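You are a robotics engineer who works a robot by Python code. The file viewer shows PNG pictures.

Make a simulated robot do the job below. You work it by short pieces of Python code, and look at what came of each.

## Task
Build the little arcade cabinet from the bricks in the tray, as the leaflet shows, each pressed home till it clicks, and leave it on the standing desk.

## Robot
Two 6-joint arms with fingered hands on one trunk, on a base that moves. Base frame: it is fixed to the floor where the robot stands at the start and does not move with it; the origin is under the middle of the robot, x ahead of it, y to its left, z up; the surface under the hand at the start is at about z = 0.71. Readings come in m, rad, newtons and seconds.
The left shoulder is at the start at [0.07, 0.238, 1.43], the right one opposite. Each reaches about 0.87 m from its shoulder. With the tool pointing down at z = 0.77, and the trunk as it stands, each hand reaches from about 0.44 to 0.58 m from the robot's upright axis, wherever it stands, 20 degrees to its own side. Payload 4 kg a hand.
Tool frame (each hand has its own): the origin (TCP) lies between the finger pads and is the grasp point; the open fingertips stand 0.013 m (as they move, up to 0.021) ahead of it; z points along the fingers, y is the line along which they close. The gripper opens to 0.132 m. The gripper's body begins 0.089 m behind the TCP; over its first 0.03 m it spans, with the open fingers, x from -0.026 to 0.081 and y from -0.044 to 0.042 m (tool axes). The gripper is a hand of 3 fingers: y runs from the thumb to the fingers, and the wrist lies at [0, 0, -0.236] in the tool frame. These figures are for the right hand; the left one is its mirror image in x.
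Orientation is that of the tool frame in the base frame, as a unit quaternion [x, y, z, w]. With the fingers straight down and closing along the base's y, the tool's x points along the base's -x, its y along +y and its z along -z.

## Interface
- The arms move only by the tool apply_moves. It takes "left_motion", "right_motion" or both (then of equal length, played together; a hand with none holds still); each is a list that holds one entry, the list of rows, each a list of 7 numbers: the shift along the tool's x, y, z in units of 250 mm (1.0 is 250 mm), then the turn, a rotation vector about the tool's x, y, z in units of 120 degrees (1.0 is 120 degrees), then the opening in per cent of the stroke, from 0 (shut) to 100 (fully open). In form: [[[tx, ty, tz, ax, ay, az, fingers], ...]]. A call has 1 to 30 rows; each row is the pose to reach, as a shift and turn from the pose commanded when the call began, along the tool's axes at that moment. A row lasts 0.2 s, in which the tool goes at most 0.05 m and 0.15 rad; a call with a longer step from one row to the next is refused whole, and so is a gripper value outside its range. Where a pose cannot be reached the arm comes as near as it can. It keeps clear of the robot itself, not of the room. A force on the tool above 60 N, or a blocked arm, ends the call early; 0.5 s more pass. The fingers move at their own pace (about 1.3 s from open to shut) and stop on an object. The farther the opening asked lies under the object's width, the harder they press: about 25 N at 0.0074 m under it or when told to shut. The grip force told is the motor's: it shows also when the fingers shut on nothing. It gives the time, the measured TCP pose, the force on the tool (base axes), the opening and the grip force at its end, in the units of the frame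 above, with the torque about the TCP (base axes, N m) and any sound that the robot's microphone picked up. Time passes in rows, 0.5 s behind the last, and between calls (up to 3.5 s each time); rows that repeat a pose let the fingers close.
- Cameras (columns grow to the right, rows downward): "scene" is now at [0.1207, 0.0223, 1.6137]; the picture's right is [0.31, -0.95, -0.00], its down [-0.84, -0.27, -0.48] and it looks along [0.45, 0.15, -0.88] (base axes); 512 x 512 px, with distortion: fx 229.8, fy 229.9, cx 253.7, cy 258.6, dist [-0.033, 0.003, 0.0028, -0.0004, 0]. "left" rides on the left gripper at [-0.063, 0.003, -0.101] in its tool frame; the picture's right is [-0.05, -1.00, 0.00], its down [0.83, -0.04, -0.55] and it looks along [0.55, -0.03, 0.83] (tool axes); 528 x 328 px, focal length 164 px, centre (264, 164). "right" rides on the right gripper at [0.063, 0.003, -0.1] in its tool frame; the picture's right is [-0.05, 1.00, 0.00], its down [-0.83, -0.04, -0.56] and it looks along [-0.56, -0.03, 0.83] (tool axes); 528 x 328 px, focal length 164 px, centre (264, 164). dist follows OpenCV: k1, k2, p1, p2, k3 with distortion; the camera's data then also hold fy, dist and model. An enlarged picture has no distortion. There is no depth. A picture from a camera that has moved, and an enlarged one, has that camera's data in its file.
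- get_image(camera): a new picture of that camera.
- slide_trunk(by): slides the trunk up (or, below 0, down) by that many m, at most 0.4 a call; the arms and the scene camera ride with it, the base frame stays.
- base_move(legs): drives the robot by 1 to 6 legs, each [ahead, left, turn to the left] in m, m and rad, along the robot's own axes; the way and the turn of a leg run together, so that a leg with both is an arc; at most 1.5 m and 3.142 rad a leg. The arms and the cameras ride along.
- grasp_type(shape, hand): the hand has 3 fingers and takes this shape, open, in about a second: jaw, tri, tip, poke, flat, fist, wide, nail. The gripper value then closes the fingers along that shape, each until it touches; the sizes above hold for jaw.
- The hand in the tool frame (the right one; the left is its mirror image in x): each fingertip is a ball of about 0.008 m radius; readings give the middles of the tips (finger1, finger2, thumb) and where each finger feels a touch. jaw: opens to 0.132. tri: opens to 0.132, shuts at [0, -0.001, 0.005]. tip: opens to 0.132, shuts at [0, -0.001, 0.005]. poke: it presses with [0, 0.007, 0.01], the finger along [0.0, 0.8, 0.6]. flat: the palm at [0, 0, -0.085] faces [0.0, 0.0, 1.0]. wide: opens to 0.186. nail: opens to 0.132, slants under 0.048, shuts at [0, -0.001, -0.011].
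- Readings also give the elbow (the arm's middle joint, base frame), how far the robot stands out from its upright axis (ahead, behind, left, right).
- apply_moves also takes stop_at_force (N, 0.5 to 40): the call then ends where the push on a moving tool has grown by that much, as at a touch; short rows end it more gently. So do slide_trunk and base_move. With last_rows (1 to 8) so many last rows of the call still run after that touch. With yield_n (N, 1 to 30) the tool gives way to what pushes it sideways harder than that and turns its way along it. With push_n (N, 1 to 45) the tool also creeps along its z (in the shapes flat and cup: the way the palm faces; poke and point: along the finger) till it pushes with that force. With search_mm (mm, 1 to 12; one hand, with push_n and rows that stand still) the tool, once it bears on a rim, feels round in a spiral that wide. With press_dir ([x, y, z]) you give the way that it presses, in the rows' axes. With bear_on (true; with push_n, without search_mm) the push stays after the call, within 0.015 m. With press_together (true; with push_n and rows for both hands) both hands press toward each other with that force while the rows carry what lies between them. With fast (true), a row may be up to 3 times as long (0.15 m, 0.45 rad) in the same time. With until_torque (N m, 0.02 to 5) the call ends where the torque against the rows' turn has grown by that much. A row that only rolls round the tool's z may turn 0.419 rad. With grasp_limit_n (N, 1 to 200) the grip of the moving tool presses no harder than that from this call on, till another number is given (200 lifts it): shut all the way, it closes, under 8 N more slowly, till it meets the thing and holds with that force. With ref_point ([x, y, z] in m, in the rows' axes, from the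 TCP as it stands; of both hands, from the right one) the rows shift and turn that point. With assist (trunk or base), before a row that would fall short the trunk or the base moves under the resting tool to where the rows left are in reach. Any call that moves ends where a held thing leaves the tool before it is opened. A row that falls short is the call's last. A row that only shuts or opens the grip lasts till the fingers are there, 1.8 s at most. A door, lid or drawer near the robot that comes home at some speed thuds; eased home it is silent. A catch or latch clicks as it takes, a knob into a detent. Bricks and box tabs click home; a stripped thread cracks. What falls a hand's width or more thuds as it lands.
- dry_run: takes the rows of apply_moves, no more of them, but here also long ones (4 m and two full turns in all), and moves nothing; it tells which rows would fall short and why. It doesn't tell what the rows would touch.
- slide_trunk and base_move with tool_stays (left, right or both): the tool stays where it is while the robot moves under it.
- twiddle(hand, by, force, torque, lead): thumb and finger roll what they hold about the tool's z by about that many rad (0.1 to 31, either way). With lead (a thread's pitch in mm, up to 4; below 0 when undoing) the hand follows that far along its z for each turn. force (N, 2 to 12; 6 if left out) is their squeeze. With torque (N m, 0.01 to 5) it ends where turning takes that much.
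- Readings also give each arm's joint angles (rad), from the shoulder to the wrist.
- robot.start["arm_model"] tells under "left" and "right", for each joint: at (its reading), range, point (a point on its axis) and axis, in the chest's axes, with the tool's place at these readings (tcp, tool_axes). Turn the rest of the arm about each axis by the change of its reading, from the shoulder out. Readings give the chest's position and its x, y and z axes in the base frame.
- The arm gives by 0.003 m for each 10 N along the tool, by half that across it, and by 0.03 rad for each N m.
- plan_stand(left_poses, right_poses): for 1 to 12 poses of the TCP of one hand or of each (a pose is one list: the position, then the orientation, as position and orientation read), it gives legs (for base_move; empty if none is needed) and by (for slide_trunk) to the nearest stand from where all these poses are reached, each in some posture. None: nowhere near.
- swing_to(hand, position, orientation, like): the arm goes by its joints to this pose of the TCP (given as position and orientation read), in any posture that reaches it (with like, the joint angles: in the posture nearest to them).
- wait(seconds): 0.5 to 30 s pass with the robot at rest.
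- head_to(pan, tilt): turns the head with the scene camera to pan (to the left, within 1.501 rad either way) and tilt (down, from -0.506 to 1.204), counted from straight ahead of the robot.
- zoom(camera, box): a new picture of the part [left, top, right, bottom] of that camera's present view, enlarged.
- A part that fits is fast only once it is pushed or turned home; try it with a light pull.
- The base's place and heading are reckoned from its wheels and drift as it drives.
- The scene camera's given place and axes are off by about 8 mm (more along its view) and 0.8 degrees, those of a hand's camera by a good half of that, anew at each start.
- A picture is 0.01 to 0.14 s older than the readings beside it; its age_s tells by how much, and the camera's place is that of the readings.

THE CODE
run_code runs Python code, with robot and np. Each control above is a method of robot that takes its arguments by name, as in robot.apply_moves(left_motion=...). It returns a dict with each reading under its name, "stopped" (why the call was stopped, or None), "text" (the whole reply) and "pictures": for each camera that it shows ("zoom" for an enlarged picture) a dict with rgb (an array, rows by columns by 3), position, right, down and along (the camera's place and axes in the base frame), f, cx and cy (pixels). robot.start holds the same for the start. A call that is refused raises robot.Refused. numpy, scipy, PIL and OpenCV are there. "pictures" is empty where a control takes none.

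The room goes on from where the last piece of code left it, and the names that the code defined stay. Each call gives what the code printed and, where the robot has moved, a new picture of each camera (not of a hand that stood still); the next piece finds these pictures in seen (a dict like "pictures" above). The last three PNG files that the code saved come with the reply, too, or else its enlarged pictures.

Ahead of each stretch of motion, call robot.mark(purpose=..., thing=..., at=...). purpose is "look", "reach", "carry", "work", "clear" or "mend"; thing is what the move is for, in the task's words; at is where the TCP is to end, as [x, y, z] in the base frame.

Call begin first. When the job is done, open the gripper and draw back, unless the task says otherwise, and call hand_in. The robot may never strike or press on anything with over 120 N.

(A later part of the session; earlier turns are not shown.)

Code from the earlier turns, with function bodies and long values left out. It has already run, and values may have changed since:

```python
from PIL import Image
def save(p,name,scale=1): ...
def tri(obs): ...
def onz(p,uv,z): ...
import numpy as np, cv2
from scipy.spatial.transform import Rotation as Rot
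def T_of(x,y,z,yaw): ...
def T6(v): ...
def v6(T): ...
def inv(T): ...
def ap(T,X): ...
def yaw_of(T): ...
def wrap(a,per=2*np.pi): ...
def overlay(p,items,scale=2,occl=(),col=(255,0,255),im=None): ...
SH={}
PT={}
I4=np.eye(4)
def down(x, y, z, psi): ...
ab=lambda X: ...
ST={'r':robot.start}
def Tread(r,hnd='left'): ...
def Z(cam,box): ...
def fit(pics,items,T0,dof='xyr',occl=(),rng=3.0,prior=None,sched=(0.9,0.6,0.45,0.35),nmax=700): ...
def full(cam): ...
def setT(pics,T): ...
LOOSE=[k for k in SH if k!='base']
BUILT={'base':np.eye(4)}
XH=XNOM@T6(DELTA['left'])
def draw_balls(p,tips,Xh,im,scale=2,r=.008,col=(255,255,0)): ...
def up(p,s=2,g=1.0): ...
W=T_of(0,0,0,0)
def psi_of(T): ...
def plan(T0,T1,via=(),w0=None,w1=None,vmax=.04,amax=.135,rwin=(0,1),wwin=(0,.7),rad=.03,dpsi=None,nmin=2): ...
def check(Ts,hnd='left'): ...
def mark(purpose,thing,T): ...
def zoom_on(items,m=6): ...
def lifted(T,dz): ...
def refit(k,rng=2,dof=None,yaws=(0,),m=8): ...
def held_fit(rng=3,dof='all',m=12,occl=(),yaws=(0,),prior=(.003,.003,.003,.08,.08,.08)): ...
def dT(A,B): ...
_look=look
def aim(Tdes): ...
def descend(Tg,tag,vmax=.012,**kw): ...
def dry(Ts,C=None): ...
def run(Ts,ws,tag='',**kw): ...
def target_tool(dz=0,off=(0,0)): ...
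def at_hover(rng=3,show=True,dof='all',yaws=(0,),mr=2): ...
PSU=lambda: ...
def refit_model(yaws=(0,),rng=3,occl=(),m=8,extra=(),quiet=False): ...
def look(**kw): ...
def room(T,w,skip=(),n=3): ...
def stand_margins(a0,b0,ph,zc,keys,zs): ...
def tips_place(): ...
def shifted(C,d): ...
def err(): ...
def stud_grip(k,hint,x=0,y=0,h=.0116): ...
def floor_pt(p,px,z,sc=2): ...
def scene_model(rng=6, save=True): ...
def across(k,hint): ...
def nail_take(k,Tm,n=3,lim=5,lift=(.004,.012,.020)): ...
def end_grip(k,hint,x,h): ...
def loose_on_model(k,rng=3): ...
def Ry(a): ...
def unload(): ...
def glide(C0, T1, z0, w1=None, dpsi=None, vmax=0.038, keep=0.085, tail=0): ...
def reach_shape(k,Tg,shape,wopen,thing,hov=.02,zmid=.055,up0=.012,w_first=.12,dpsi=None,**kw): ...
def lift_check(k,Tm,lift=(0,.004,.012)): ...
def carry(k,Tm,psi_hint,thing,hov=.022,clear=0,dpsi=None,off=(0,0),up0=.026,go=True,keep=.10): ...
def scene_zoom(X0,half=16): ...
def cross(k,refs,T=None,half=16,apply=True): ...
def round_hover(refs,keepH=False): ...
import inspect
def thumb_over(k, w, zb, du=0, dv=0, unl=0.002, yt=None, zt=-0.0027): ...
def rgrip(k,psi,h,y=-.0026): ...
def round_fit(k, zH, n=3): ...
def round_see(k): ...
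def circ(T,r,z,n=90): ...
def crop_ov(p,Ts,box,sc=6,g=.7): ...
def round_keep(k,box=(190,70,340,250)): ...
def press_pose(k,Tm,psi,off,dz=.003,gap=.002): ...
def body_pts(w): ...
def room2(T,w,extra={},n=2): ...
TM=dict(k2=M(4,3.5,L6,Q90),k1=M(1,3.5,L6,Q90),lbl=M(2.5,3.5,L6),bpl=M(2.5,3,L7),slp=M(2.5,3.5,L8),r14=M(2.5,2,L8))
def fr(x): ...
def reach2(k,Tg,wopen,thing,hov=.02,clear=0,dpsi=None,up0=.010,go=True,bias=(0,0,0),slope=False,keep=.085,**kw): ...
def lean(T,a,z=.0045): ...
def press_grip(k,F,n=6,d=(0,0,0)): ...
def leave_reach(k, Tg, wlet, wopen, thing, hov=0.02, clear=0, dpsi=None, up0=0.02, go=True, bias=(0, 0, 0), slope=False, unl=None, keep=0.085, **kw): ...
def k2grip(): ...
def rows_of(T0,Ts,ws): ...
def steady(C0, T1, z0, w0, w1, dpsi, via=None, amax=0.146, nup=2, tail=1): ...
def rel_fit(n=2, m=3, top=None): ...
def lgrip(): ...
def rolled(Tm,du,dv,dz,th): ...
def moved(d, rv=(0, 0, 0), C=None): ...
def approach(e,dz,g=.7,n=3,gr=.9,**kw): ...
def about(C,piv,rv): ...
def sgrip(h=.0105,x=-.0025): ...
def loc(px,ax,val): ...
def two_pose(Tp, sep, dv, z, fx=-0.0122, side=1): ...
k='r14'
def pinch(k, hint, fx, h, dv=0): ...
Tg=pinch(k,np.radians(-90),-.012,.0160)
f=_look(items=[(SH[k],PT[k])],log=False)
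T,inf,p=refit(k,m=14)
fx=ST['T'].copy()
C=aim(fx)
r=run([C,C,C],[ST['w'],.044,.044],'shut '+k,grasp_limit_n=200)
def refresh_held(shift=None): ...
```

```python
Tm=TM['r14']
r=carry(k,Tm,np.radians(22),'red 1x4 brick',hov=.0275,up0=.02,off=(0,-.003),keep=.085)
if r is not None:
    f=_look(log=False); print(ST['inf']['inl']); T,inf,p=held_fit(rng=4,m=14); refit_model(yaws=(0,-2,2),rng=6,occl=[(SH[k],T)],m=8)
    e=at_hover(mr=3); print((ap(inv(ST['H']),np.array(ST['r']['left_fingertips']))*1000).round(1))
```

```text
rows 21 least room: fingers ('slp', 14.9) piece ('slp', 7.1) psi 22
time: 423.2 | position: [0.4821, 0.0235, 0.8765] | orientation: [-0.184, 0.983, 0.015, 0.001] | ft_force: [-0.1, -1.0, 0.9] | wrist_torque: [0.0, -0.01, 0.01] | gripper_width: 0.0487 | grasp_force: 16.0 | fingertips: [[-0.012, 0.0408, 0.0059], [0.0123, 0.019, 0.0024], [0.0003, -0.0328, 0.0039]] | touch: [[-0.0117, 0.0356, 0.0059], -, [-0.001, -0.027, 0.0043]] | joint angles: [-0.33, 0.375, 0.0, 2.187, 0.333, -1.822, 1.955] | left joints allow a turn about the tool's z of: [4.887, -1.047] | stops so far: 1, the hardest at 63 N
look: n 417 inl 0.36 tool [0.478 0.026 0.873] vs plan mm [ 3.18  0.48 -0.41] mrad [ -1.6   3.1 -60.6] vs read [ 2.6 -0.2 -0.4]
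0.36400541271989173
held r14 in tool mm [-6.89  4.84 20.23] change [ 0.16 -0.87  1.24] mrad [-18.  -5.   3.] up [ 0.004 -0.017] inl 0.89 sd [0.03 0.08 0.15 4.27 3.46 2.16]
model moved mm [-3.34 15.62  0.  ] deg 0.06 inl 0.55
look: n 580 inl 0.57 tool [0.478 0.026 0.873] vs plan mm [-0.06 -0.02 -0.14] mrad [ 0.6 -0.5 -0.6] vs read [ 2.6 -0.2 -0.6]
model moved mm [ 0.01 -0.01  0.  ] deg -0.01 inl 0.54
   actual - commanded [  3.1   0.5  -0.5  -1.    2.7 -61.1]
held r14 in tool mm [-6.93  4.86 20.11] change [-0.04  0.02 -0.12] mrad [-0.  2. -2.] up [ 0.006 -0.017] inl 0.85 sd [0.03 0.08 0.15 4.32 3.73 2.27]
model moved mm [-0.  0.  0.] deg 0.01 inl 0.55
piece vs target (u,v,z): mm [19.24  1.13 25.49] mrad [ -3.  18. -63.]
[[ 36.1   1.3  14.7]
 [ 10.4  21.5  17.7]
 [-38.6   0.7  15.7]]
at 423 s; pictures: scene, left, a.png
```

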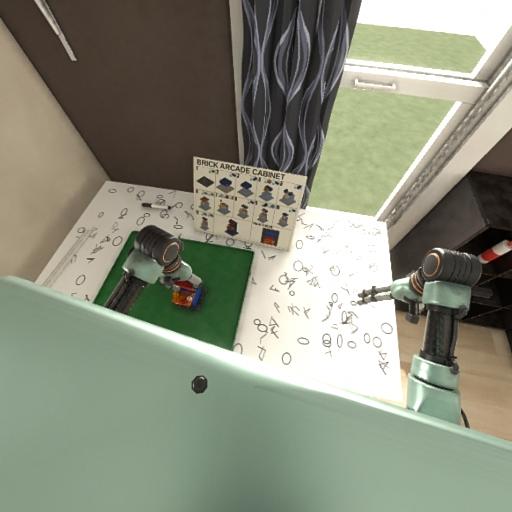

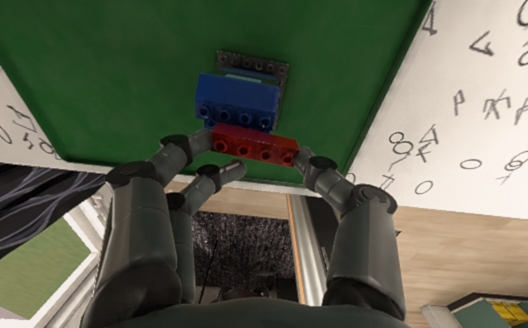

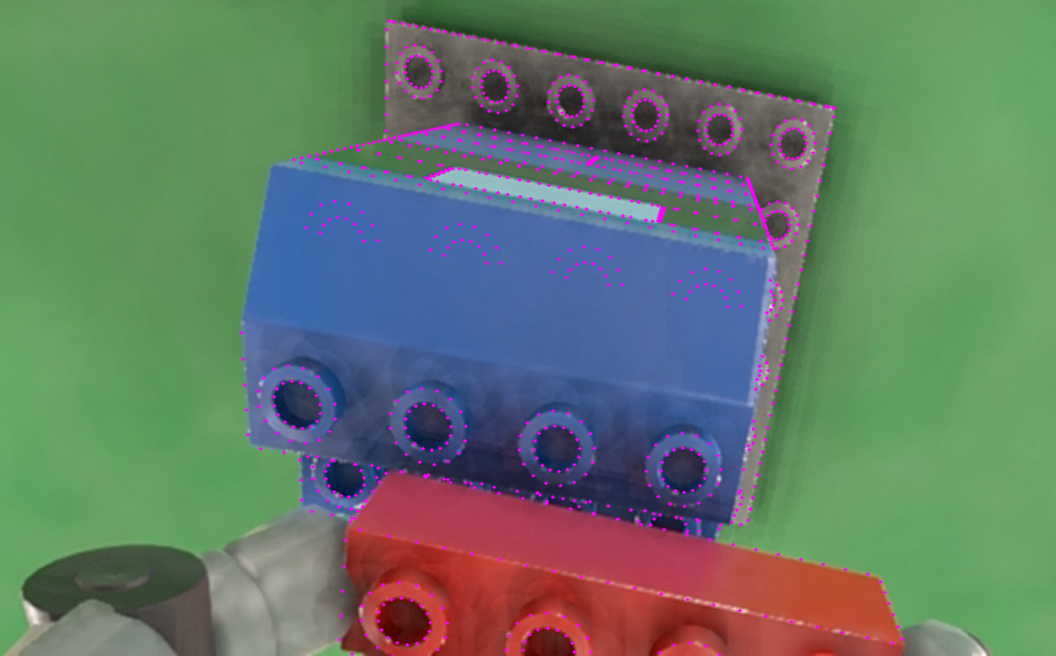

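```python
def reanchor():
    # the arm's own readings fix the map; the model takes up the difference
    Tr=W@Tread(ST['r']); G=T_of(0,0,0,wrap(psi_of(Tr)-psi_of(ST['T']))); G[:2,3]=Tr[:2,3]+[-.001,.001]-(G[:3,:3]@ST['T'][:3,3])[:2]
    PT['base']=G@PT['base']; ST['T']=G@ST['T']; setT([ST['f']],ST['T']@XH); ST['D']=dT(ST['T'],ST['C']); print('D',ST['D'].round(1),'model',ab(PT['base'][:3,3]),np.degrees(yaw_of(PT['base'])))
reanchor(); e=err()
mark('carry',ST['thing'],target_tool(0))
Ts=[moved((-e[0]*s*.97,(-.0025-e[1])*s,.001*min(1,2*s)),-e[3:]*s) for s in (.15,.5,.85,1)]; print(check(Ts)[:2])
r=run(Ts,[.030]*4,'over place '+k)
f=look(); T,inf,p=held_fit(rng=5,m=14); e=at_hover(mr=2); print((ap(inv(ST['H']),np.array(ST['r']['left_fingertips']))*1000).round(1))
```

```text
D [-0.8  2.6 -0.5 -1.1  2.7 -5.6] model [ 0.474 -0.096] -74.75523727753202
piece vs target (u,v,z): mm [19.24  1.13 25.49] mrad [ -3.  18. -63.]
(np.float64(2.7641197307725048e-06), array([0.791, 0.798, 0.332, 2.382, 0.197, 0.902]))
time: 424.2 | position: [0.4741, 0.0381, 0.8757] | orientation: [-0.216, 0.976, 0.007, 0.003] | ft_force: [-0.3, -0.1, 0.3] | wrist_torque: [-0.01, 0.01, 0.0] | gripper_width: 0.0462 | grasp_force: 24.8 | fingertips: [[-0.0119, 0.0425, 0.0062], [0.0119, 0.0112, 0.0014], [-0.0001, -0.0316, 0.0041]] | touch: [[-0.0113, 0.0367, 0.0062], -, [-0.0011, -0.0257, 0.0046]] | joint angles: [-0.361, 0.52, 0.0, 2.187, 0.476, -1.751, 2.098] | left joints allow a turn about the tool's z of: [5.061, -0.873] | stops so far: 1, the hardest at 63 N
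look: n 599 inl 0.56 tool [0.468 0.044 0.875] vs plan mm [0.54 1.55 0.24] mrad [-2.4  1.9 -5.7] vs read [-0.7  2.2  0.8]
model moved mm [-0.01  0.01  0.  ] deg 0.01 inl 0.52
   actual - commanded [ 0.5  1.6  0.2 -2.4  1.9 -5.7]
held r14 in tool mm [-6.83  5.56 20.12] change [0.1  0.7  0.01] mrad [13.  2. -3.] up [-0.005  0.014] inl 0.89 sd [0.03 0.09 0.17 4.52 6.58 3.77]
look: n 610 inl 0.57 tool [0.468 0.044 0.875] vs plan mm [ 0.    0.01 -0.  ] mrad [-0.   0.   0.3] vs read [-0.7  2.3  0.8]
model moved mm [-0.01 -0.    0.  ] deg 0.04 inl 0.53
look: n 605 inl 0.56 tool [0.468 0.044 0.875] vs plan mm [-0.   -0.01  0.02] mrad [0.  0.  0.7] vs read [-0.7  2.2  0.8]
   actual - commanded [ 0.5  1.6  0.3 -2.5  2.  -4.7]
held r14 in tool mm [-6.86  5.49 20.05] change [-0.03 -0.07 -0.07] mrad [ 2. -0. -1.] up [-0.006  0.016] inl 0.86 sd [0.03 0.09 0.15 4.62 5.26 3.17]
model moved mm [-0.02  0.01  0.  ] deg -0.01 inl 0.58
piece vs target (u,v,z): mm [ 1.36 -1.62 27.35] mrad [  1. -17.   4.]
[[ 36.9   1.4  14.9]
 [  1.9  19.5  18.6]
 [-38.1   0.5  14.9]]
at 424 s; pictures: scene, left, a.png
```

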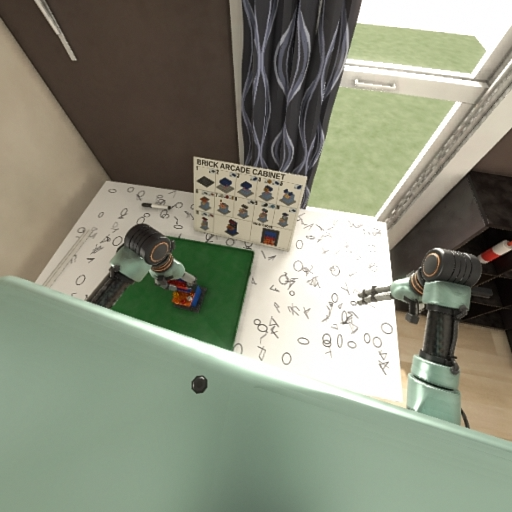

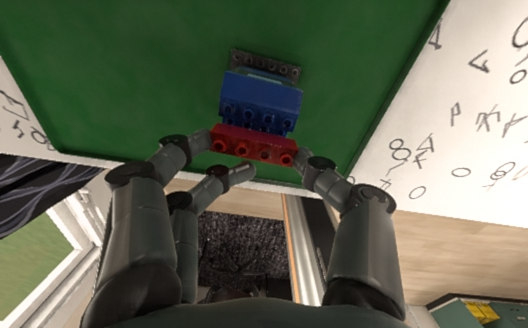

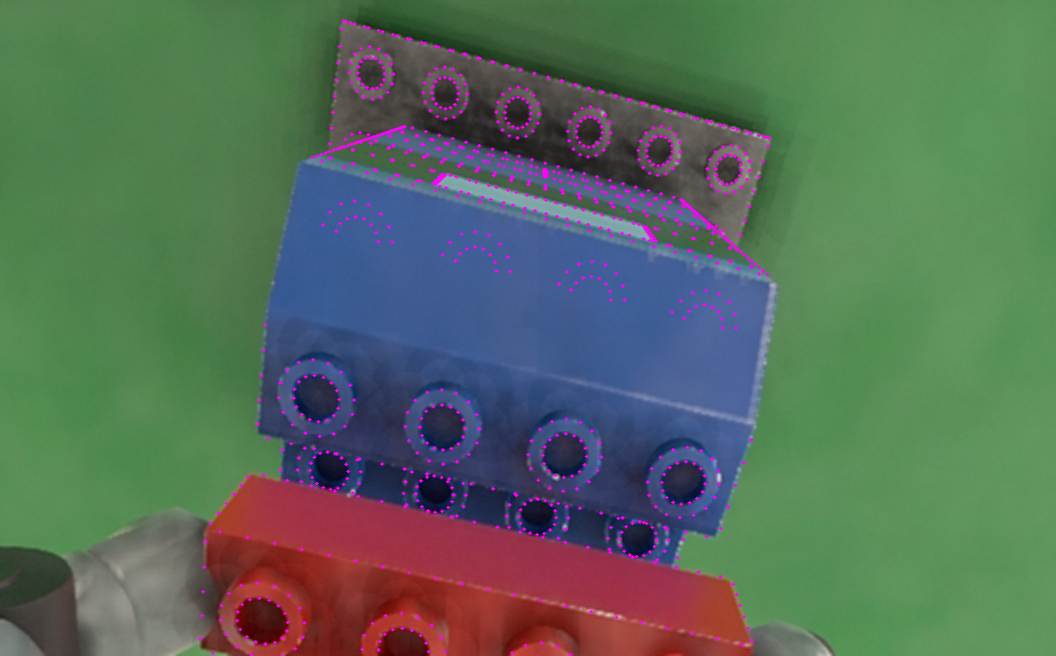

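```python
mark('work',ST['thing'],target_tool(0))
seq=[(.0255,0),(.020,0),(.014,.0003),(.009,.0007),(.0065,.0008)]
Ts=[moved((-e[0]*.65,dv,dz-e[2]),-e[3:]*np.array([0,.85,.8])) for dz,dv in seq]; r=run(Ts,[ST['w']]*len(Ts),'lower '+k); e=at_hover()
```

```text
time: 425.4 | position: [0.4752, 0.0395, 0.8547] | orientation: [-0.215, 0.977, 0.014, 0.004] | ft_force: [0.0, -0.4, 0.5] | wrist_torque: [0.02, -0.03, 0.01] | gripper_width: 0.0463 | grasp_force: 24.9 | fingertips: [[-0.0119, 0.0425, 0.0062], [0.0119, 0.0112, 0.0014], [-0.0001, -0.0316, 0.0041]] | touch: [[-0.0113, 0.0372, 0.0057], -, [-0.002, -0.0263, 0.0041]] | joint angles: [-0.37, 0.461, 0.0, 2.133, 0.401, -1.707, 2.04] | left joints allow a turn about the tool's z of: [4.887, -0.873] | stops so far: 1, the hardest at 63 N
look: n 542 inl 0.61 tool [0.467 0.045 0.854] vs plan mm [-0.69  1.85 -0.42] mrad [-2.2 -1.1 -1.7] vs read [-1.   2.2  0.6]
model moved mm [-0.   -0.01  0.  ] deg 0.03 inl 0.56
look: n 540 inl 0.61 tool [0.467 0.045 0.854] vs plan mm [ 0.   -0.02  0.01] mrad [-0.1  0.   0.6] vs read [-1.   2.2  0.6]
   actual - commanded [-0.7  1.8 -0.4 -2.2 -1.1 -1.1]
held r14 in tool mm [-7.73  5.56 19.56] change [-0.87  0.07 -0.49] mrad [ -4. -23.   3.] up [-0.024 -0.012] inl 0.87 sd [0.03 0.1  0.16 4.52 6.03 3.65]
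model moved mm [-0.01  0.01  0.  ] deg 0.03 inl 0.59
piece vs target (u,v,z): mm [-0.34 -1.04  6.35] mrad [26.  5. -0.]
at 425 s; pictures: scene, left, a.png
```

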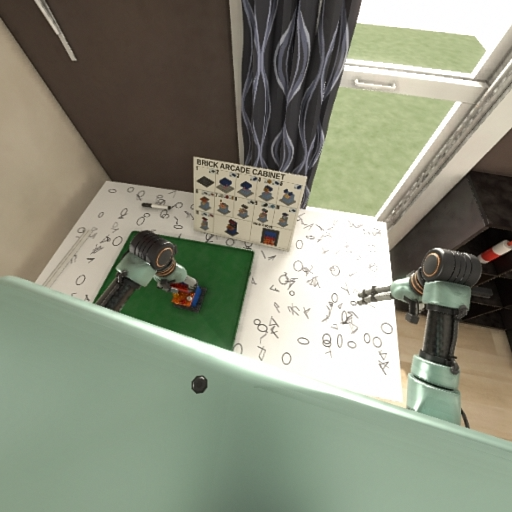

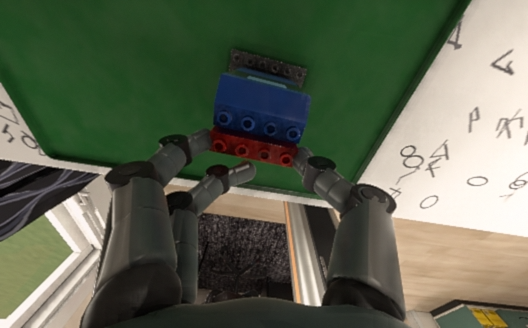

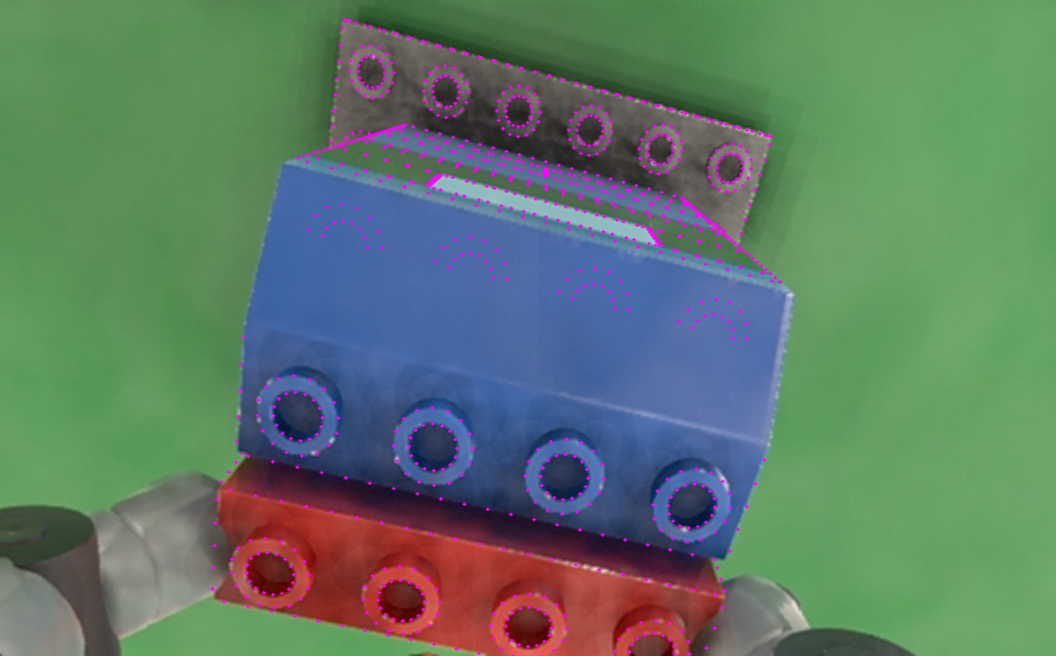

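```python
def held_occl(n=3):
    oc=[(SH[q],PT['base']@BUILT[q]) for q in ('slp','bpl')]; out=[]; H0=ST['H'].copy()
    for m in (8,12,16)[:n]:
        T0=ST['T']@H0; p=zoom_on([(SH[k],T0)],m=m); T,inf=fit([p],[(SH[k],I4)],T0,'all',rng=1,occl=oc,prior=[.003,.003,.003,.08,.08,.08]); out.append(np.r_[v6(inv(H0)@inv(ST['T'])@T),inf['inl']])
    out=np.array(out); ST['H']=H0@T6(np.median(out[:,:6],axis=0)); print((out*1000).round(1),(ST['H'][:3,3]*1000).round(2))
    Image.fromarray(overlay(p,[(SH[k],ST['T']@ST['H'])]+oc,im=up(p,2,.7))).save('a.png'); return err()
e=held_occl()
```

```text
[[ -0.1   0.   -0.    1.2   5.3   3.3 961.5]
 [ -0.1   0.   -0.   -0.4   3.1   1.7 935.1]
 [ -0.1  -0.    0.   -0.3   1.5   0.3 924.1]] [-7.7   5.51 19.56]
piece vs target (u,v,z): mm [-0.29 -1.06  6.35] mrad [26.  2.  1.]
at 425 s; pictures: a.png
```

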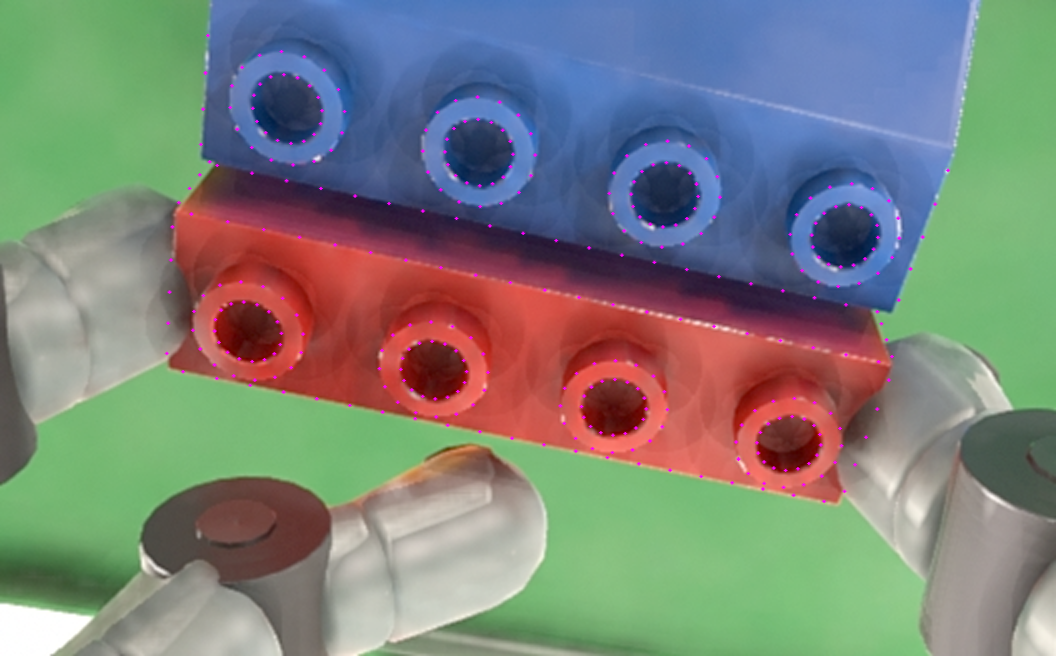

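```python
seq=[(.0008,.0058),(.0013,.0052),(.0013,.0042),(.0012,.0028)]
Ts=[moved((.0002,dv,dz-.0061)) for dv,dz in seq]; r=run(Ts,[ST['w']]*len(Ts),'set '+k)
f=look(); refit_model(occl=[(SH[k],ST['T']@ST['H'])],m=3,rng=2); e=held_occl()
```

```text
time: 426.6 | position: [0.476, 0.0411, 0.853] | orientation: [-0.216, 0.976, 0.014, 0.005] | ft_force: [0.4, 0.5, 0.5] | wrist_torque: [0.06, -0.02, -0.01] | gripper_width: 0.0463 | grasp_force: 24.9 | fingertips: [[-0.0119, 0.0425, 0.0062], [0.0119, 0.0112, 0.0014], [-0.0001, -0.0316, 0.0041]] | touch: [[-0.0111, 0.0362, 0.0065], -, [-0.0015, -0.0262, 0.0046]] | joint angles: [-0.365, 0.454, 0.0, 2.121, 0.396, -1.703, 2.033] | left joints allow a turn about the tool's z of: [4.887, -0.873] | stops so far: 1, the hardest at 63 N
look: n 548 inl 0.60 tool [0.469 0.046 0.851] vs plan mm [-0.23  1.98  0.43] mrad [-1.6 -1.3 -3.9] vs read [-0.5  1.   0.1]
model moved mm [-0.01  0.01  0.  ] deg -0.02 inl 0.56
look: n 547 inl 0.60 tool [0.469 0.046 0.851] vs plan mm [-0.02  0.01  0.  ] mrad [ 0.   0.  -0.4] vs read [-0.5  1.   0.1]
   actual - commanded [-0.2  2.   0.4 -1.5 -1.2 -4.3]
model moved mm [-0.  0.  0.] deg -0.02 inl 0.57
[[  0.1  -0.1   0.1  -5.5  -3.1  -2.  967.3]
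 [  0.1  -0.1   0.   -4.3  -3.9  -2.2 947.7]
 [  0.   -0.2   0.1  -6.6  -2.   -0.9 921.6]] [-7.86  5.55 19.47]
piece vs target (u,v,z): mm [-0.16  0.79  4.  ] mrad [32.  6. -3.]
at 427 s; pictures: scene, a.png
```

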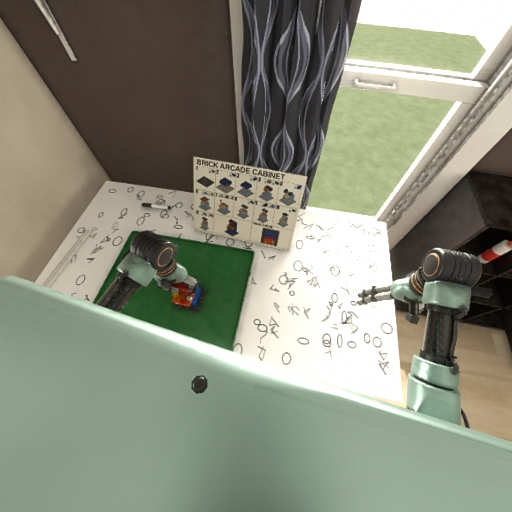

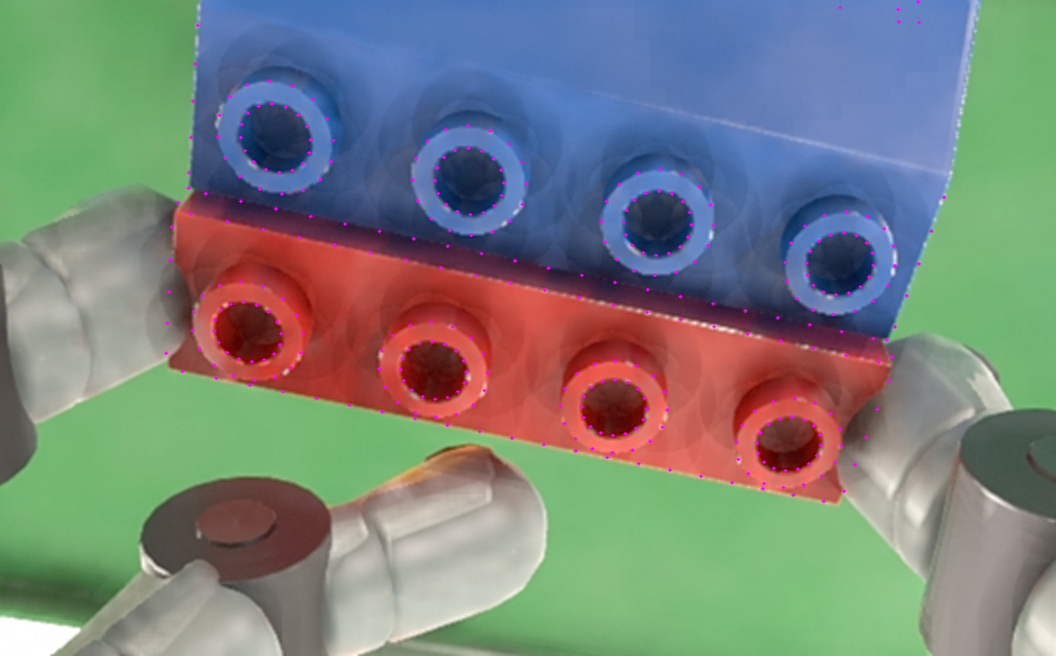

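```python
r=press_grip(k,16,n=6)
f=look(); refit_model(occl=[(SH[k],ST['T']@ST['H'])],m=3,rng=2); T,inf,p=held_fit(rng=3,m=14); e=held_occl(); tips_place()
```

```text
time: 428.1 | position: [0.4772, 0.0396, 0.8471] | orientation: [-0.215, 0.976, 0.017, 0.007] | ft_force: [-1.4, 0.1, 17.0] | mean force: [-0.8, -0.94, 10.19] | wrist_torque: [0.08, -0.04, 0.03] | gripper_width: 0.0464 | grasp_force: 24.5 | fingertips: [[-0.012, 0.0429, 0.005], [0.0119, 0.0112, 0.0014], [-0.0002, -0.03, 0.003]] | touch: [[-0.0111, 0.038, 0.0051], -, [-0.0009, -0.0255, 0.004]] | joint angles: [-0.365, 0.435, 0.0, 2.105, 0.374, -1.686, 2.018] | left joints allow a turn about the tool's z of: [4.887, -0.873] | heard: click | stops so far: 1, the hardest at 63 N
look: n 513 inl 0.60 tool [0.469 0.045 0.846] vs plan mm [-1.23  1.74  1.28] mrad [-3.3 -1.5 -2.3] vs read [-0.8  1.5  1.1]
model moved mm [0.01 0.01 0.  ] deg -0.01 inl 0.57
   actual - commanded [ 0.4  0.8  7.2  2.7 -6.3  0.2]
model moved mm [-0.03  0.    0.  ] deg -0.02 inl 0.59
held r14 in tool mm [-7.5   6.35 18.14] change [ 0.35  0.8  -1.33] mrad [2. 8. 0.] up [-0.028 -0.014] inl 0.85 sd [0.03 0.09 0.15 5.05 6.33 3.95]
[[ -0.1   0.    0.    1.3   3.7   1.9 979.2]
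 [ -0.2   0.   -0.   -0.2   9.8   6.3 972. ]
 [ -0.2  -0.    0.    0.2   7.1   4.4 979.2]] [-7.47  6.19 18.13]
piece vs target (u,v,z): mm [0.02 0.73 0.06] mrad [31. -1.  1.]
tips from the place [[-36.5, -1.3, 14.2], [-1.1, -19.5, 16.5], [37.4, -0.5, 14.1]]
at 428 s; pictures: scene, left, a.png
```

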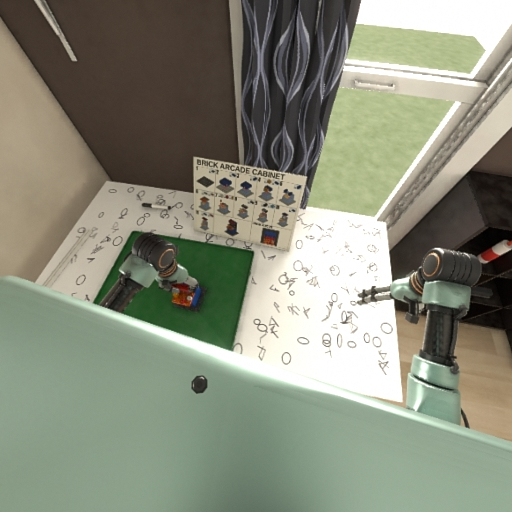

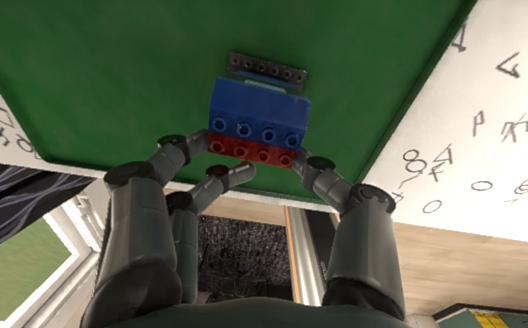

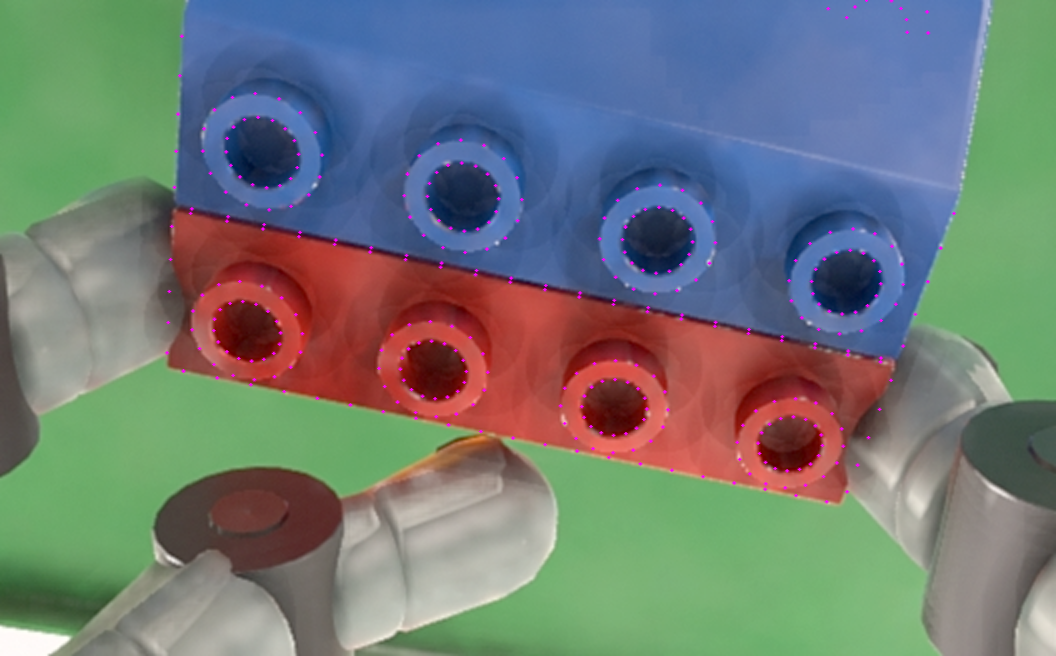

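```python
BUILT['r14']=ST['Tm'].copy()
print(ST['r']['text'])
ea=(lambda v:v/np.linalg.norm(v))(np.array([ab([1,0,0])[0]-ab([0,0,0])[0],ab([0,1,0])[0]-ab([0,0,0])[0]])); eb=np.array([-ea[1],ea[0]]); o_ab=ab([0,0,0]); print(ea,o_ab)
def xy(a,b): return ea*(a-o_ab[0])+eb*(b-o_ab[1])
for b in (-.34,-.36,-.38,-.40):
    for a in (.42,.48,.54,.60,.66):
        out=[]
        for z in (.796,.826):
            T=down(*xy(a,b),z,np.radians(15)); e_,mg,q=check([T]); d=dry([T]); out.append((round(float(mg.min()),2),'ok' if d.startswith('every') else d[33:95]))
        print(a,b,out)
p=full('scene'); save(p,'s.png',2)
```

```text
time: 428.1
left_position: [0.4772, 0.0396, 0.8471]
left_orientation: [-0.215, 0.976, 0.017, 0.007]
left_ft_force: [-1.4, 0.1, 17.0]
left_mean force: [-0.8, -0.94, 10.19]
left_wrist_torque: [0.08, -0.04, 0.03]
left_gripper_width: 0.0464
left_grasp_force: 24.5
left_shape: tip
left_fingertips: [[-0.012, 0.0429, 0.005], [0.0119, 0.0112, 0.0014], [-0.0002, -0.03, 0.003]]
left_touch: [[-0.0111, 0.038, 0.0051], -, [-0.0009, -0.0255, 0.004]]
left_joint angles: [-0.365, 0.435, 0.0, 2.105, 0.374, -1.686, 2.018]
left_elbow: [0.1586, 0.0272, 1.0721]
right_position: [0.7026, -0.531, 0.9023]
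right_orientation: [-0.1, 0.995, -0.001, -0.001]
right_ft_force: [-0.2, -0.3, -0.1]
right_mean force: [-0.22, 0.15, 0.0]
right_wrist_torque: [0.01, 0.0, 0.02]
right_gripper_width: 0.1319
right_grasp_force: 0.0
right_shape: jaw
right_fingertips: [[0.0126, 0.0741, 0.005], [-0.0122, 0.0743, 0.0049], [0.0, -0.0741, 0.0038]]
right_joint angles: [0.054, 0.18, 0.0, 1.93, 0.195, -1.979, -1.503]
right_elbow: [0.4097, -0.603, 1.0434]
left joints allow a turn about the tool's z of: [4.887, -0.873]
trunk travel left (down, up): [-0.8, 0.14]
robot x, y, heading: [0.2394, -0.3361, 0.2]
stands out: [0.458, 0.262, 0.44, 0.366]
chest position: [0.2388, -0.3409, 1.3549]
chest axes: [[0.9797, 0.2003, 0.0], [-0.2003, 0.9797, 0.0008], [0.0002, -0.0008, 1.0]]
head pan, tilt: [0.316, 1.072]
heard: click
stops so far: 1, the hardest at 63 N
[0.95  0.311] [0. 0.]
0.42 -0.34 [(0.0, " (row 1: the arm would meet the robot's body; short by 0.125 m"), (0.0, " (row 1: the arm would meet the robot's body; short by 0.126 m")]
0.48 -0.34 [(0.0, " (row 1: the arm would meet the robot's body; short by 0.116 m"), (0.0, " (row 1: the arm would meet the robot's body; short by 0.117 m")]
0.54 -0.34 [(0.0, " (row 1: the arm would meet the robot's body; short by 0.111 m"), (0.0, " (row 1: the arm would meet the robot's body; short by 0.112 m")]
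0.6 -0.34 [(0.08, " (row 1: the arm would meet the robot's body; short by 0.106 m"), (0.06, " (row 1: the arm would meet the robot's body; short by 0.109 m")]
0.66 -0.34 [(0.15, " (row 1: the arm would meet the robot's body; short by 0.099 m"), (0.13, " (row 1: the arm would meet the robot's body; short by 0.105 m")]
0.42 -0.36 [(0.0, " (row 1: the arm would meet the robot's body; short by 0.146 m"), (0.0, " (row 1: the arm would meet the robot's body; short by 0.146 m")]
0.48 -0.36 [(0.0, " (row 1: the arm would meet the robot's body; short by 0.136 m"), (0.0, " (row 1: the arm would meet the robot's body; short by 0.137 m")]
0.54 -0.36 [(0.0, " (row 1: the arm would meet the robot's body; short by 0.132 m"), (0.0, " (row 1: the arm would meet the robot's body; short by 0.133 m")]
0.6 -0.36 [(0.04, " (row 1: the arm would meet the robot's body; short by 0.131 m"), (0.02, " (row 1: the arm would meet the robot's body; short by 0.133 m")]
0.66 -0.36 [(0.12, " (row 1: the arm would meet the robot's body; short by 0.128 m"), (0.1, " (row 1: the arm would meet the robot's body; short by 0.131 m")]
0.42 -0.38 [(0.0, " (row 1: the arm would meet the robot's body; short by 0.165 m"), (0.0, " (row 1: the arm would meet the robot's body; short by 0.165 m")]
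0.48 -0.38 [(0.0, " (row 1: the arm would meet the robot's body; short by 0.157 m"), (0.0, " (row 1: the arm would meet the robot's body; short by 0.157 m")]
0.54 -0.38 [(0.0, " (row 1: the arm would meet the robot's body; short by 0.153 m"), (0.0, " (row 1: the arm would meet the robot's body; short by 0.154 m")]
0.6 -0.38 [(0.01, " (row 1: the arm would meet the robot's body; short by 0.154 m"), (0.0, " (row 1: the arm would meet the robot's body; short by 0.156 m")]
0.66 -0.38 [(0.09, " (row 1: the arm would meet the robot's body; short by 0.155 m"), (0.07, " (row 1: the arm would meet the robot's body; short by 0.158 m")]
0.42 -0.4 [(0.0, " (row 1: the arm would meet the robot's body; short by 0.186 m"), (0.0, " (row 1: the arm would meet the robot's body; short by 0.186 m")]
0.48 -0.4 [(0.0, " (row 1: the arm would meet the robot's body; short by 0.177 m"), (0.0, " (row 1: the arm would meet the robot's body; short by 0.179 m")]
0.54 -0.4 [(0.0, " (row 1: the arm would meet the robot's body; short by 0.175 m"), (0.0, " (row 1: the arm would meet the robot's body; short by 0.176 m")]
0.6 -0.4 [(0.0, " (row 1: the arm would meet the robot's body; short by 0.176 m"), (0.0, " (row 1: the arm would meet the robot's body; short by 0.179 m")]
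0.66 -0.4 [(0.06, " (row 1: the arm would meet the robot's body; short by 0.179 m"), (0.03, " (row 1: the arm would meet the robot's body; short by 0.183 m")]
at 428 s; pictures: scene, s.png
```

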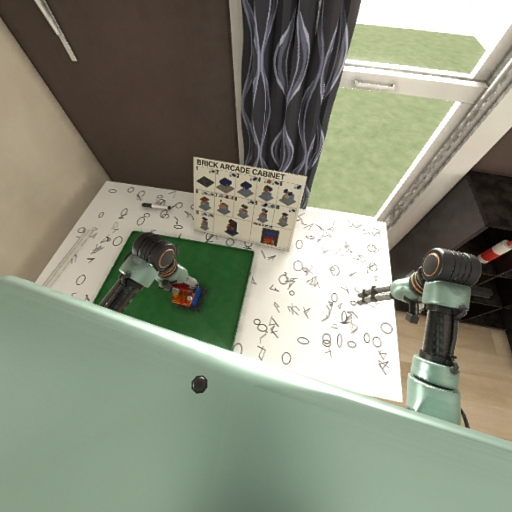

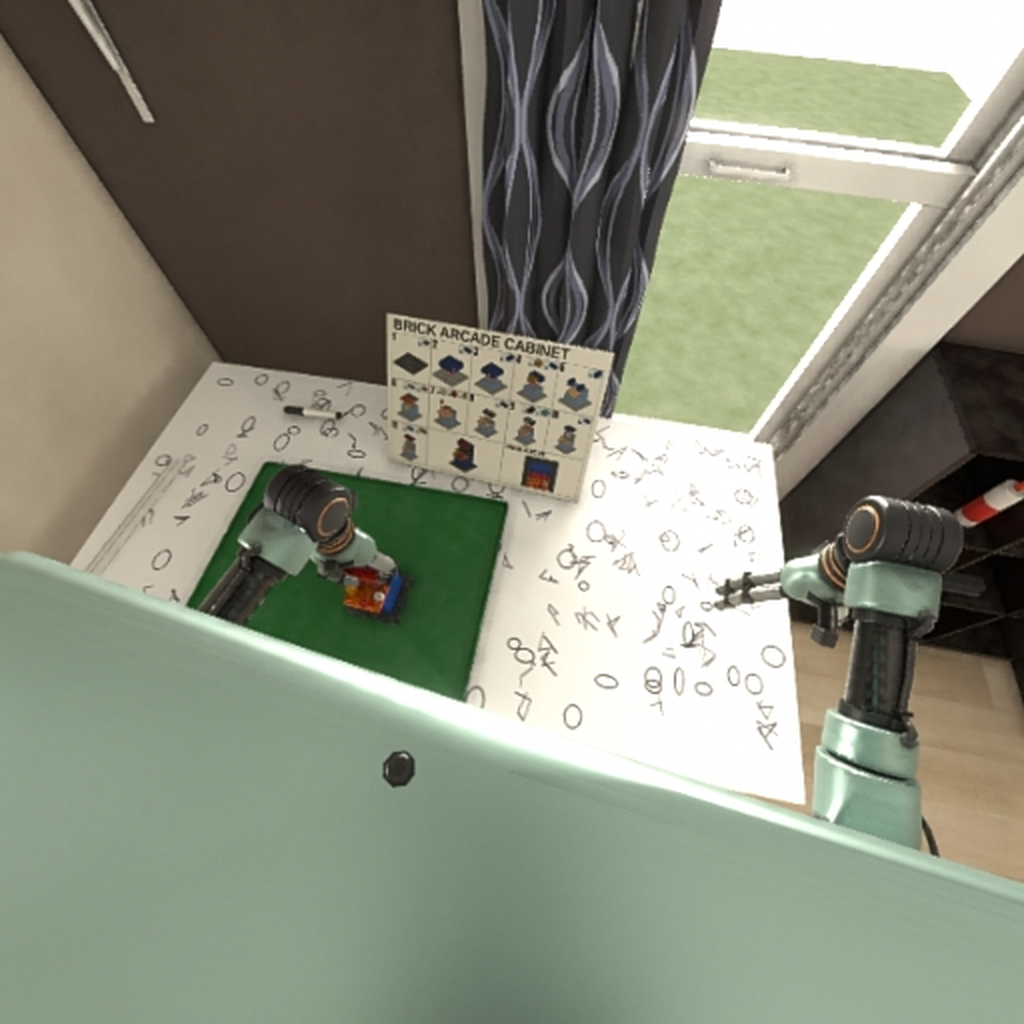

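```python
pr_=robot.get_image(camera='right')['pictures']['right']; Image.fromarray(up(pr_,2,.8)).save('b.png')
pl_=robot.get_image(camera='left')['pictures']['left']; Image.fromarray(up(pl_,2,.7)).save('a.png')
Image.fromarray(up(robot.start['pictures']['scene'],2,1)).save('s.png')
print([ (k_,robot.start[k_]) for k_ in robot.start if 'stands' in k_])
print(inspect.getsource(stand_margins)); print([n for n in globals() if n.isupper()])
```

```text
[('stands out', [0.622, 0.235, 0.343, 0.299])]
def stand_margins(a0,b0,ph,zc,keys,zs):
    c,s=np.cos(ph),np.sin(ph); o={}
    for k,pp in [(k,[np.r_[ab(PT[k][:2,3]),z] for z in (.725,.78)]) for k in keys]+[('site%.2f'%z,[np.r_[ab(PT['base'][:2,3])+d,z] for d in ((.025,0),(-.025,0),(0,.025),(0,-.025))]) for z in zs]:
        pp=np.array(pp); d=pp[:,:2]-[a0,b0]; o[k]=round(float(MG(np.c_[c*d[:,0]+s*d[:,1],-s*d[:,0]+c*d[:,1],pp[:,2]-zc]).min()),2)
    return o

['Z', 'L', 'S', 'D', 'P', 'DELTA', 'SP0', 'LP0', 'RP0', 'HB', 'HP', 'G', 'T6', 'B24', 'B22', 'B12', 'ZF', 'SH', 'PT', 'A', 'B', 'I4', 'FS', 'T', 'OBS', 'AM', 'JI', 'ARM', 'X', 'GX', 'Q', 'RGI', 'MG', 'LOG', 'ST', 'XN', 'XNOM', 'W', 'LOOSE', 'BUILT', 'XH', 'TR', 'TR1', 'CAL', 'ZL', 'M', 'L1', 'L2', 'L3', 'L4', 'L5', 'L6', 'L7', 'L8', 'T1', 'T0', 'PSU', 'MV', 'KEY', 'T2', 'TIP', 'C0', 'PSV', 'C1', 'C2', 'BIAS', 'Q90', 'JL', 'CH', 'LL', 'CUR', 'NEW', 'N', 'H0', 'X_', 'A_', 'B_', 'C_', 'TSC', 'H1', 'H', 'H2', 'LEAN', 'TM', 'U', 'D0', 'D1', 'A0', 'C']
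at 428 s; pictures: b.png, a.png, s.png
```

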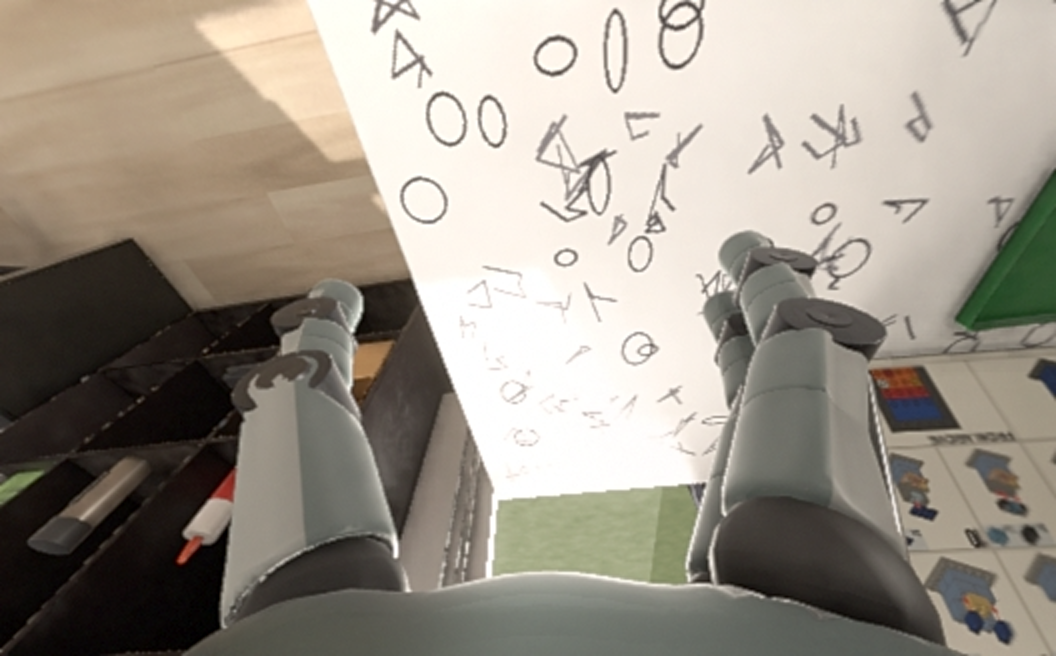

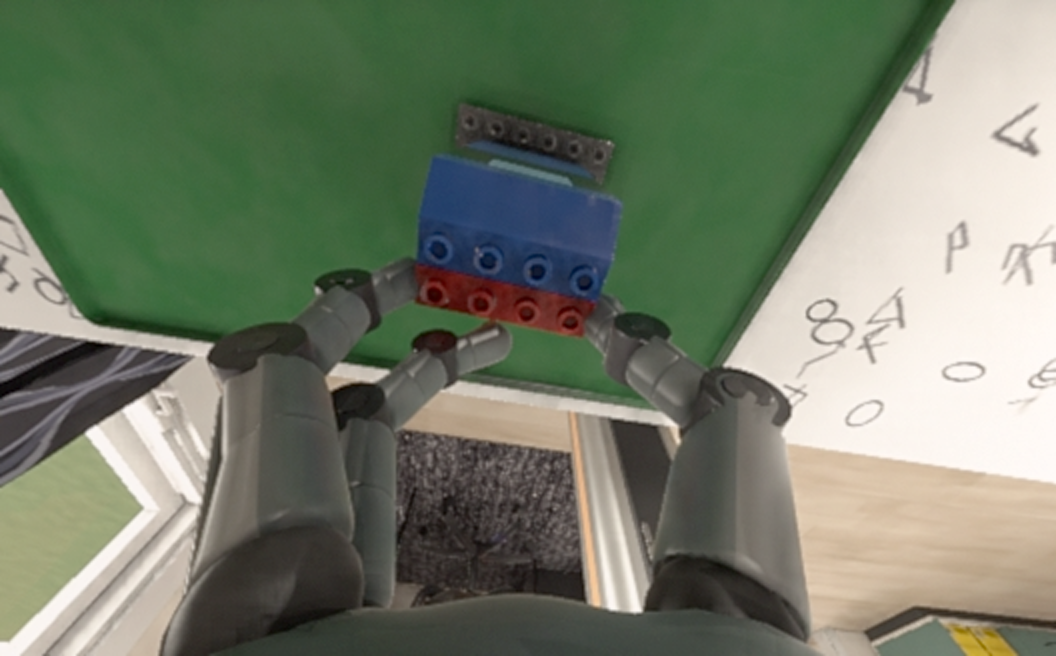

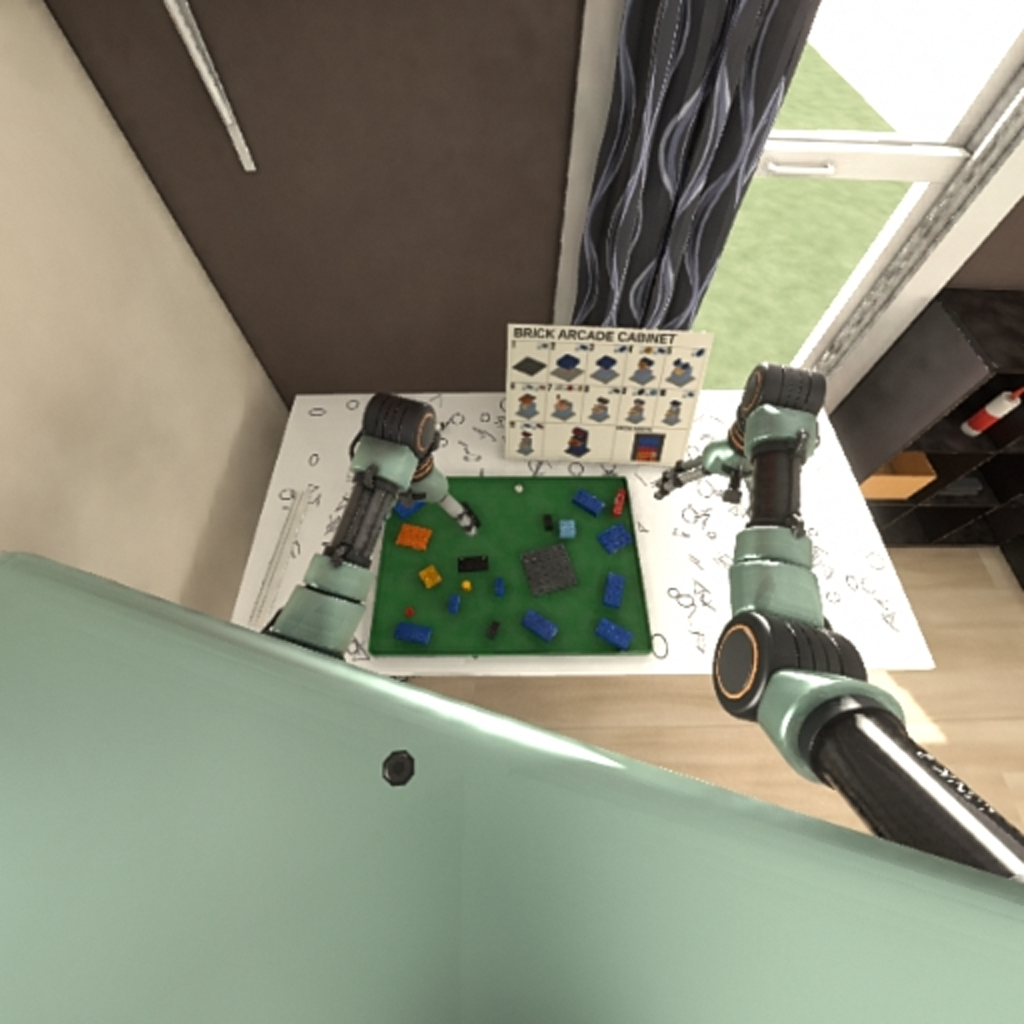

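```python
print('desk front right',ab(onz(p,np.array([805/2,803/2]),.71)),'back right',ab(onz(p,np.array([773/2,446/2]),.71)))
for px in [(805,620),(900,638),(1000,660)]: print('shelf foot',ab(onz(p,np.array(px)/2,0.)))
s0=robot.start['pictures']['scene']
for px in [(880,546),(997,547),(1020,620)]: print('shelf foot at start',ab(onz(s0,np.array(px)/2,0.)))
print('top front left corner',ab(tri([(p,np.array([972/2,456/2])),(s0,np.array([988/2,375/2]))])[0] if isinstance(tri([(p,np.array([972/2,456/2])),(s0,np.array([988/2,375/2]))]),tuple) else tri([(p,np.array([972/2,456/2])),(s0,np.array([988/2,375/2]))])),tri([(p,np.array([972/2,456/2])),(s0,np.array([988/2,375/2]))]))
for px in [(192,313),(133,239),(412,281)]: print('right camera, floor',ab(onz(pr_,np.array(px)/2,0.)))
print('right hand',ab(ST['r']['right_position']),'base',ab(ST['r']['robot x, y, heading'][:2]))
Image.fromarray(up(Z('scene',[380,150,512,400]),2,.6)).save('s.png')
```

```text
desk front right [ 0.283 -0.828] back right [ 0.965 -0.831]
shelf foot [ 0.865 -1.271]
shelf foot [ 0.863 -1.571]
shelf foot [ 0.851 -1.87 ]
Traceback (most recent call last):
  File "code299", line 4, in <module>
    for px in [(880,546),(997,547),(1020,620)]: print('shelf foot at start',ab(onz(s0,np.array(px)/2,0.)))
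                                                                               ~~~^^^^^^^^^^^^^^^^^^^^^^
  File "code5", line 21, in onz
    o,d=ray(p,uv); return o+d*(z-o[2])/d[2]
        ~~~^^^^^^
  File "code6", line 12, in ray
    o,R=campose(p); d=R@np.array([(uv[0]-p['cx'])/p['f'],(uv[1]-p['cy'])/p['f'],1.]); return o,d/np.linalg.norm(d)
        ~~~~~~~^^^
  File "code16", line 12, in campose
    if d is None: d=DELTA[p['cam']]
                          ~^^^^^^^
KeyError: 'cam'
at 428 s; pictures: none, as the robot has not moved
```

```python
d=ST['D'][2]/1000; Cs=ST['C']; U=[lifted(Cs,d*.45),lifted(Cs,d*.75)]; C0=U[-1]; wo=.086
Tg=lean(down(*ap(PT['base'],np.array([0,.0155,.0855])),PSU()),-.012)
D0=ST['D'].copy(); ST['D']=np.array([-.3,1.7,.5,0,0,-2.]); A=aim(Tg); D1=ST['D']; ST['D']=D0
loc_=ap(inv(PT['base']),ST['T'][:3,3]); print(loc_)
M1=shifted(C0,(-loc_[0]-.001,.002,0)); M1[:3,:3]=Rot.from_rotvec([0,0,-.05]).as_matrix()@M1[:3,:3]
T2,_=plan(M1,A,via=[shifted(A,(0,-.004,.022))[:3,3]],vmax=.012,rad=.015,rwin=(0,.6)); Ts=[M1]+T2
print(len(Ts),[fr(room(T,wo,n=1))+room2(T,wo,n=1) for T in Ts]); print(room2(A,.058),check(Ts)[:2],dry(U+Ts))
```

```text
[ 0.008 -0.014  0.133]
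8 [[('r14', 9.5), ('r14', 34.5)], [('r14', 9.2), ('r14', 32.7)], [('r14', 7.5), ('r14', 27.7)], [('slp', 7.7), ('slp', 21.2)], [('slp', 8.2), ('slp', 14.7)], [('bpl', 8.4), ('slp', 8.5)], [('k2', 8.4), ('slp', 4.0)], [('k2', 8.4), ('slp', 3.3)]]
[('slp', -1.2), ('r14', -0.5)] (np.float64(4.7280217667339615e-06), array([0.796, 0.771, 0.441, 2.437, 0.343, 1.028])) every row is in reach
at 428 s; pictures: scene
```

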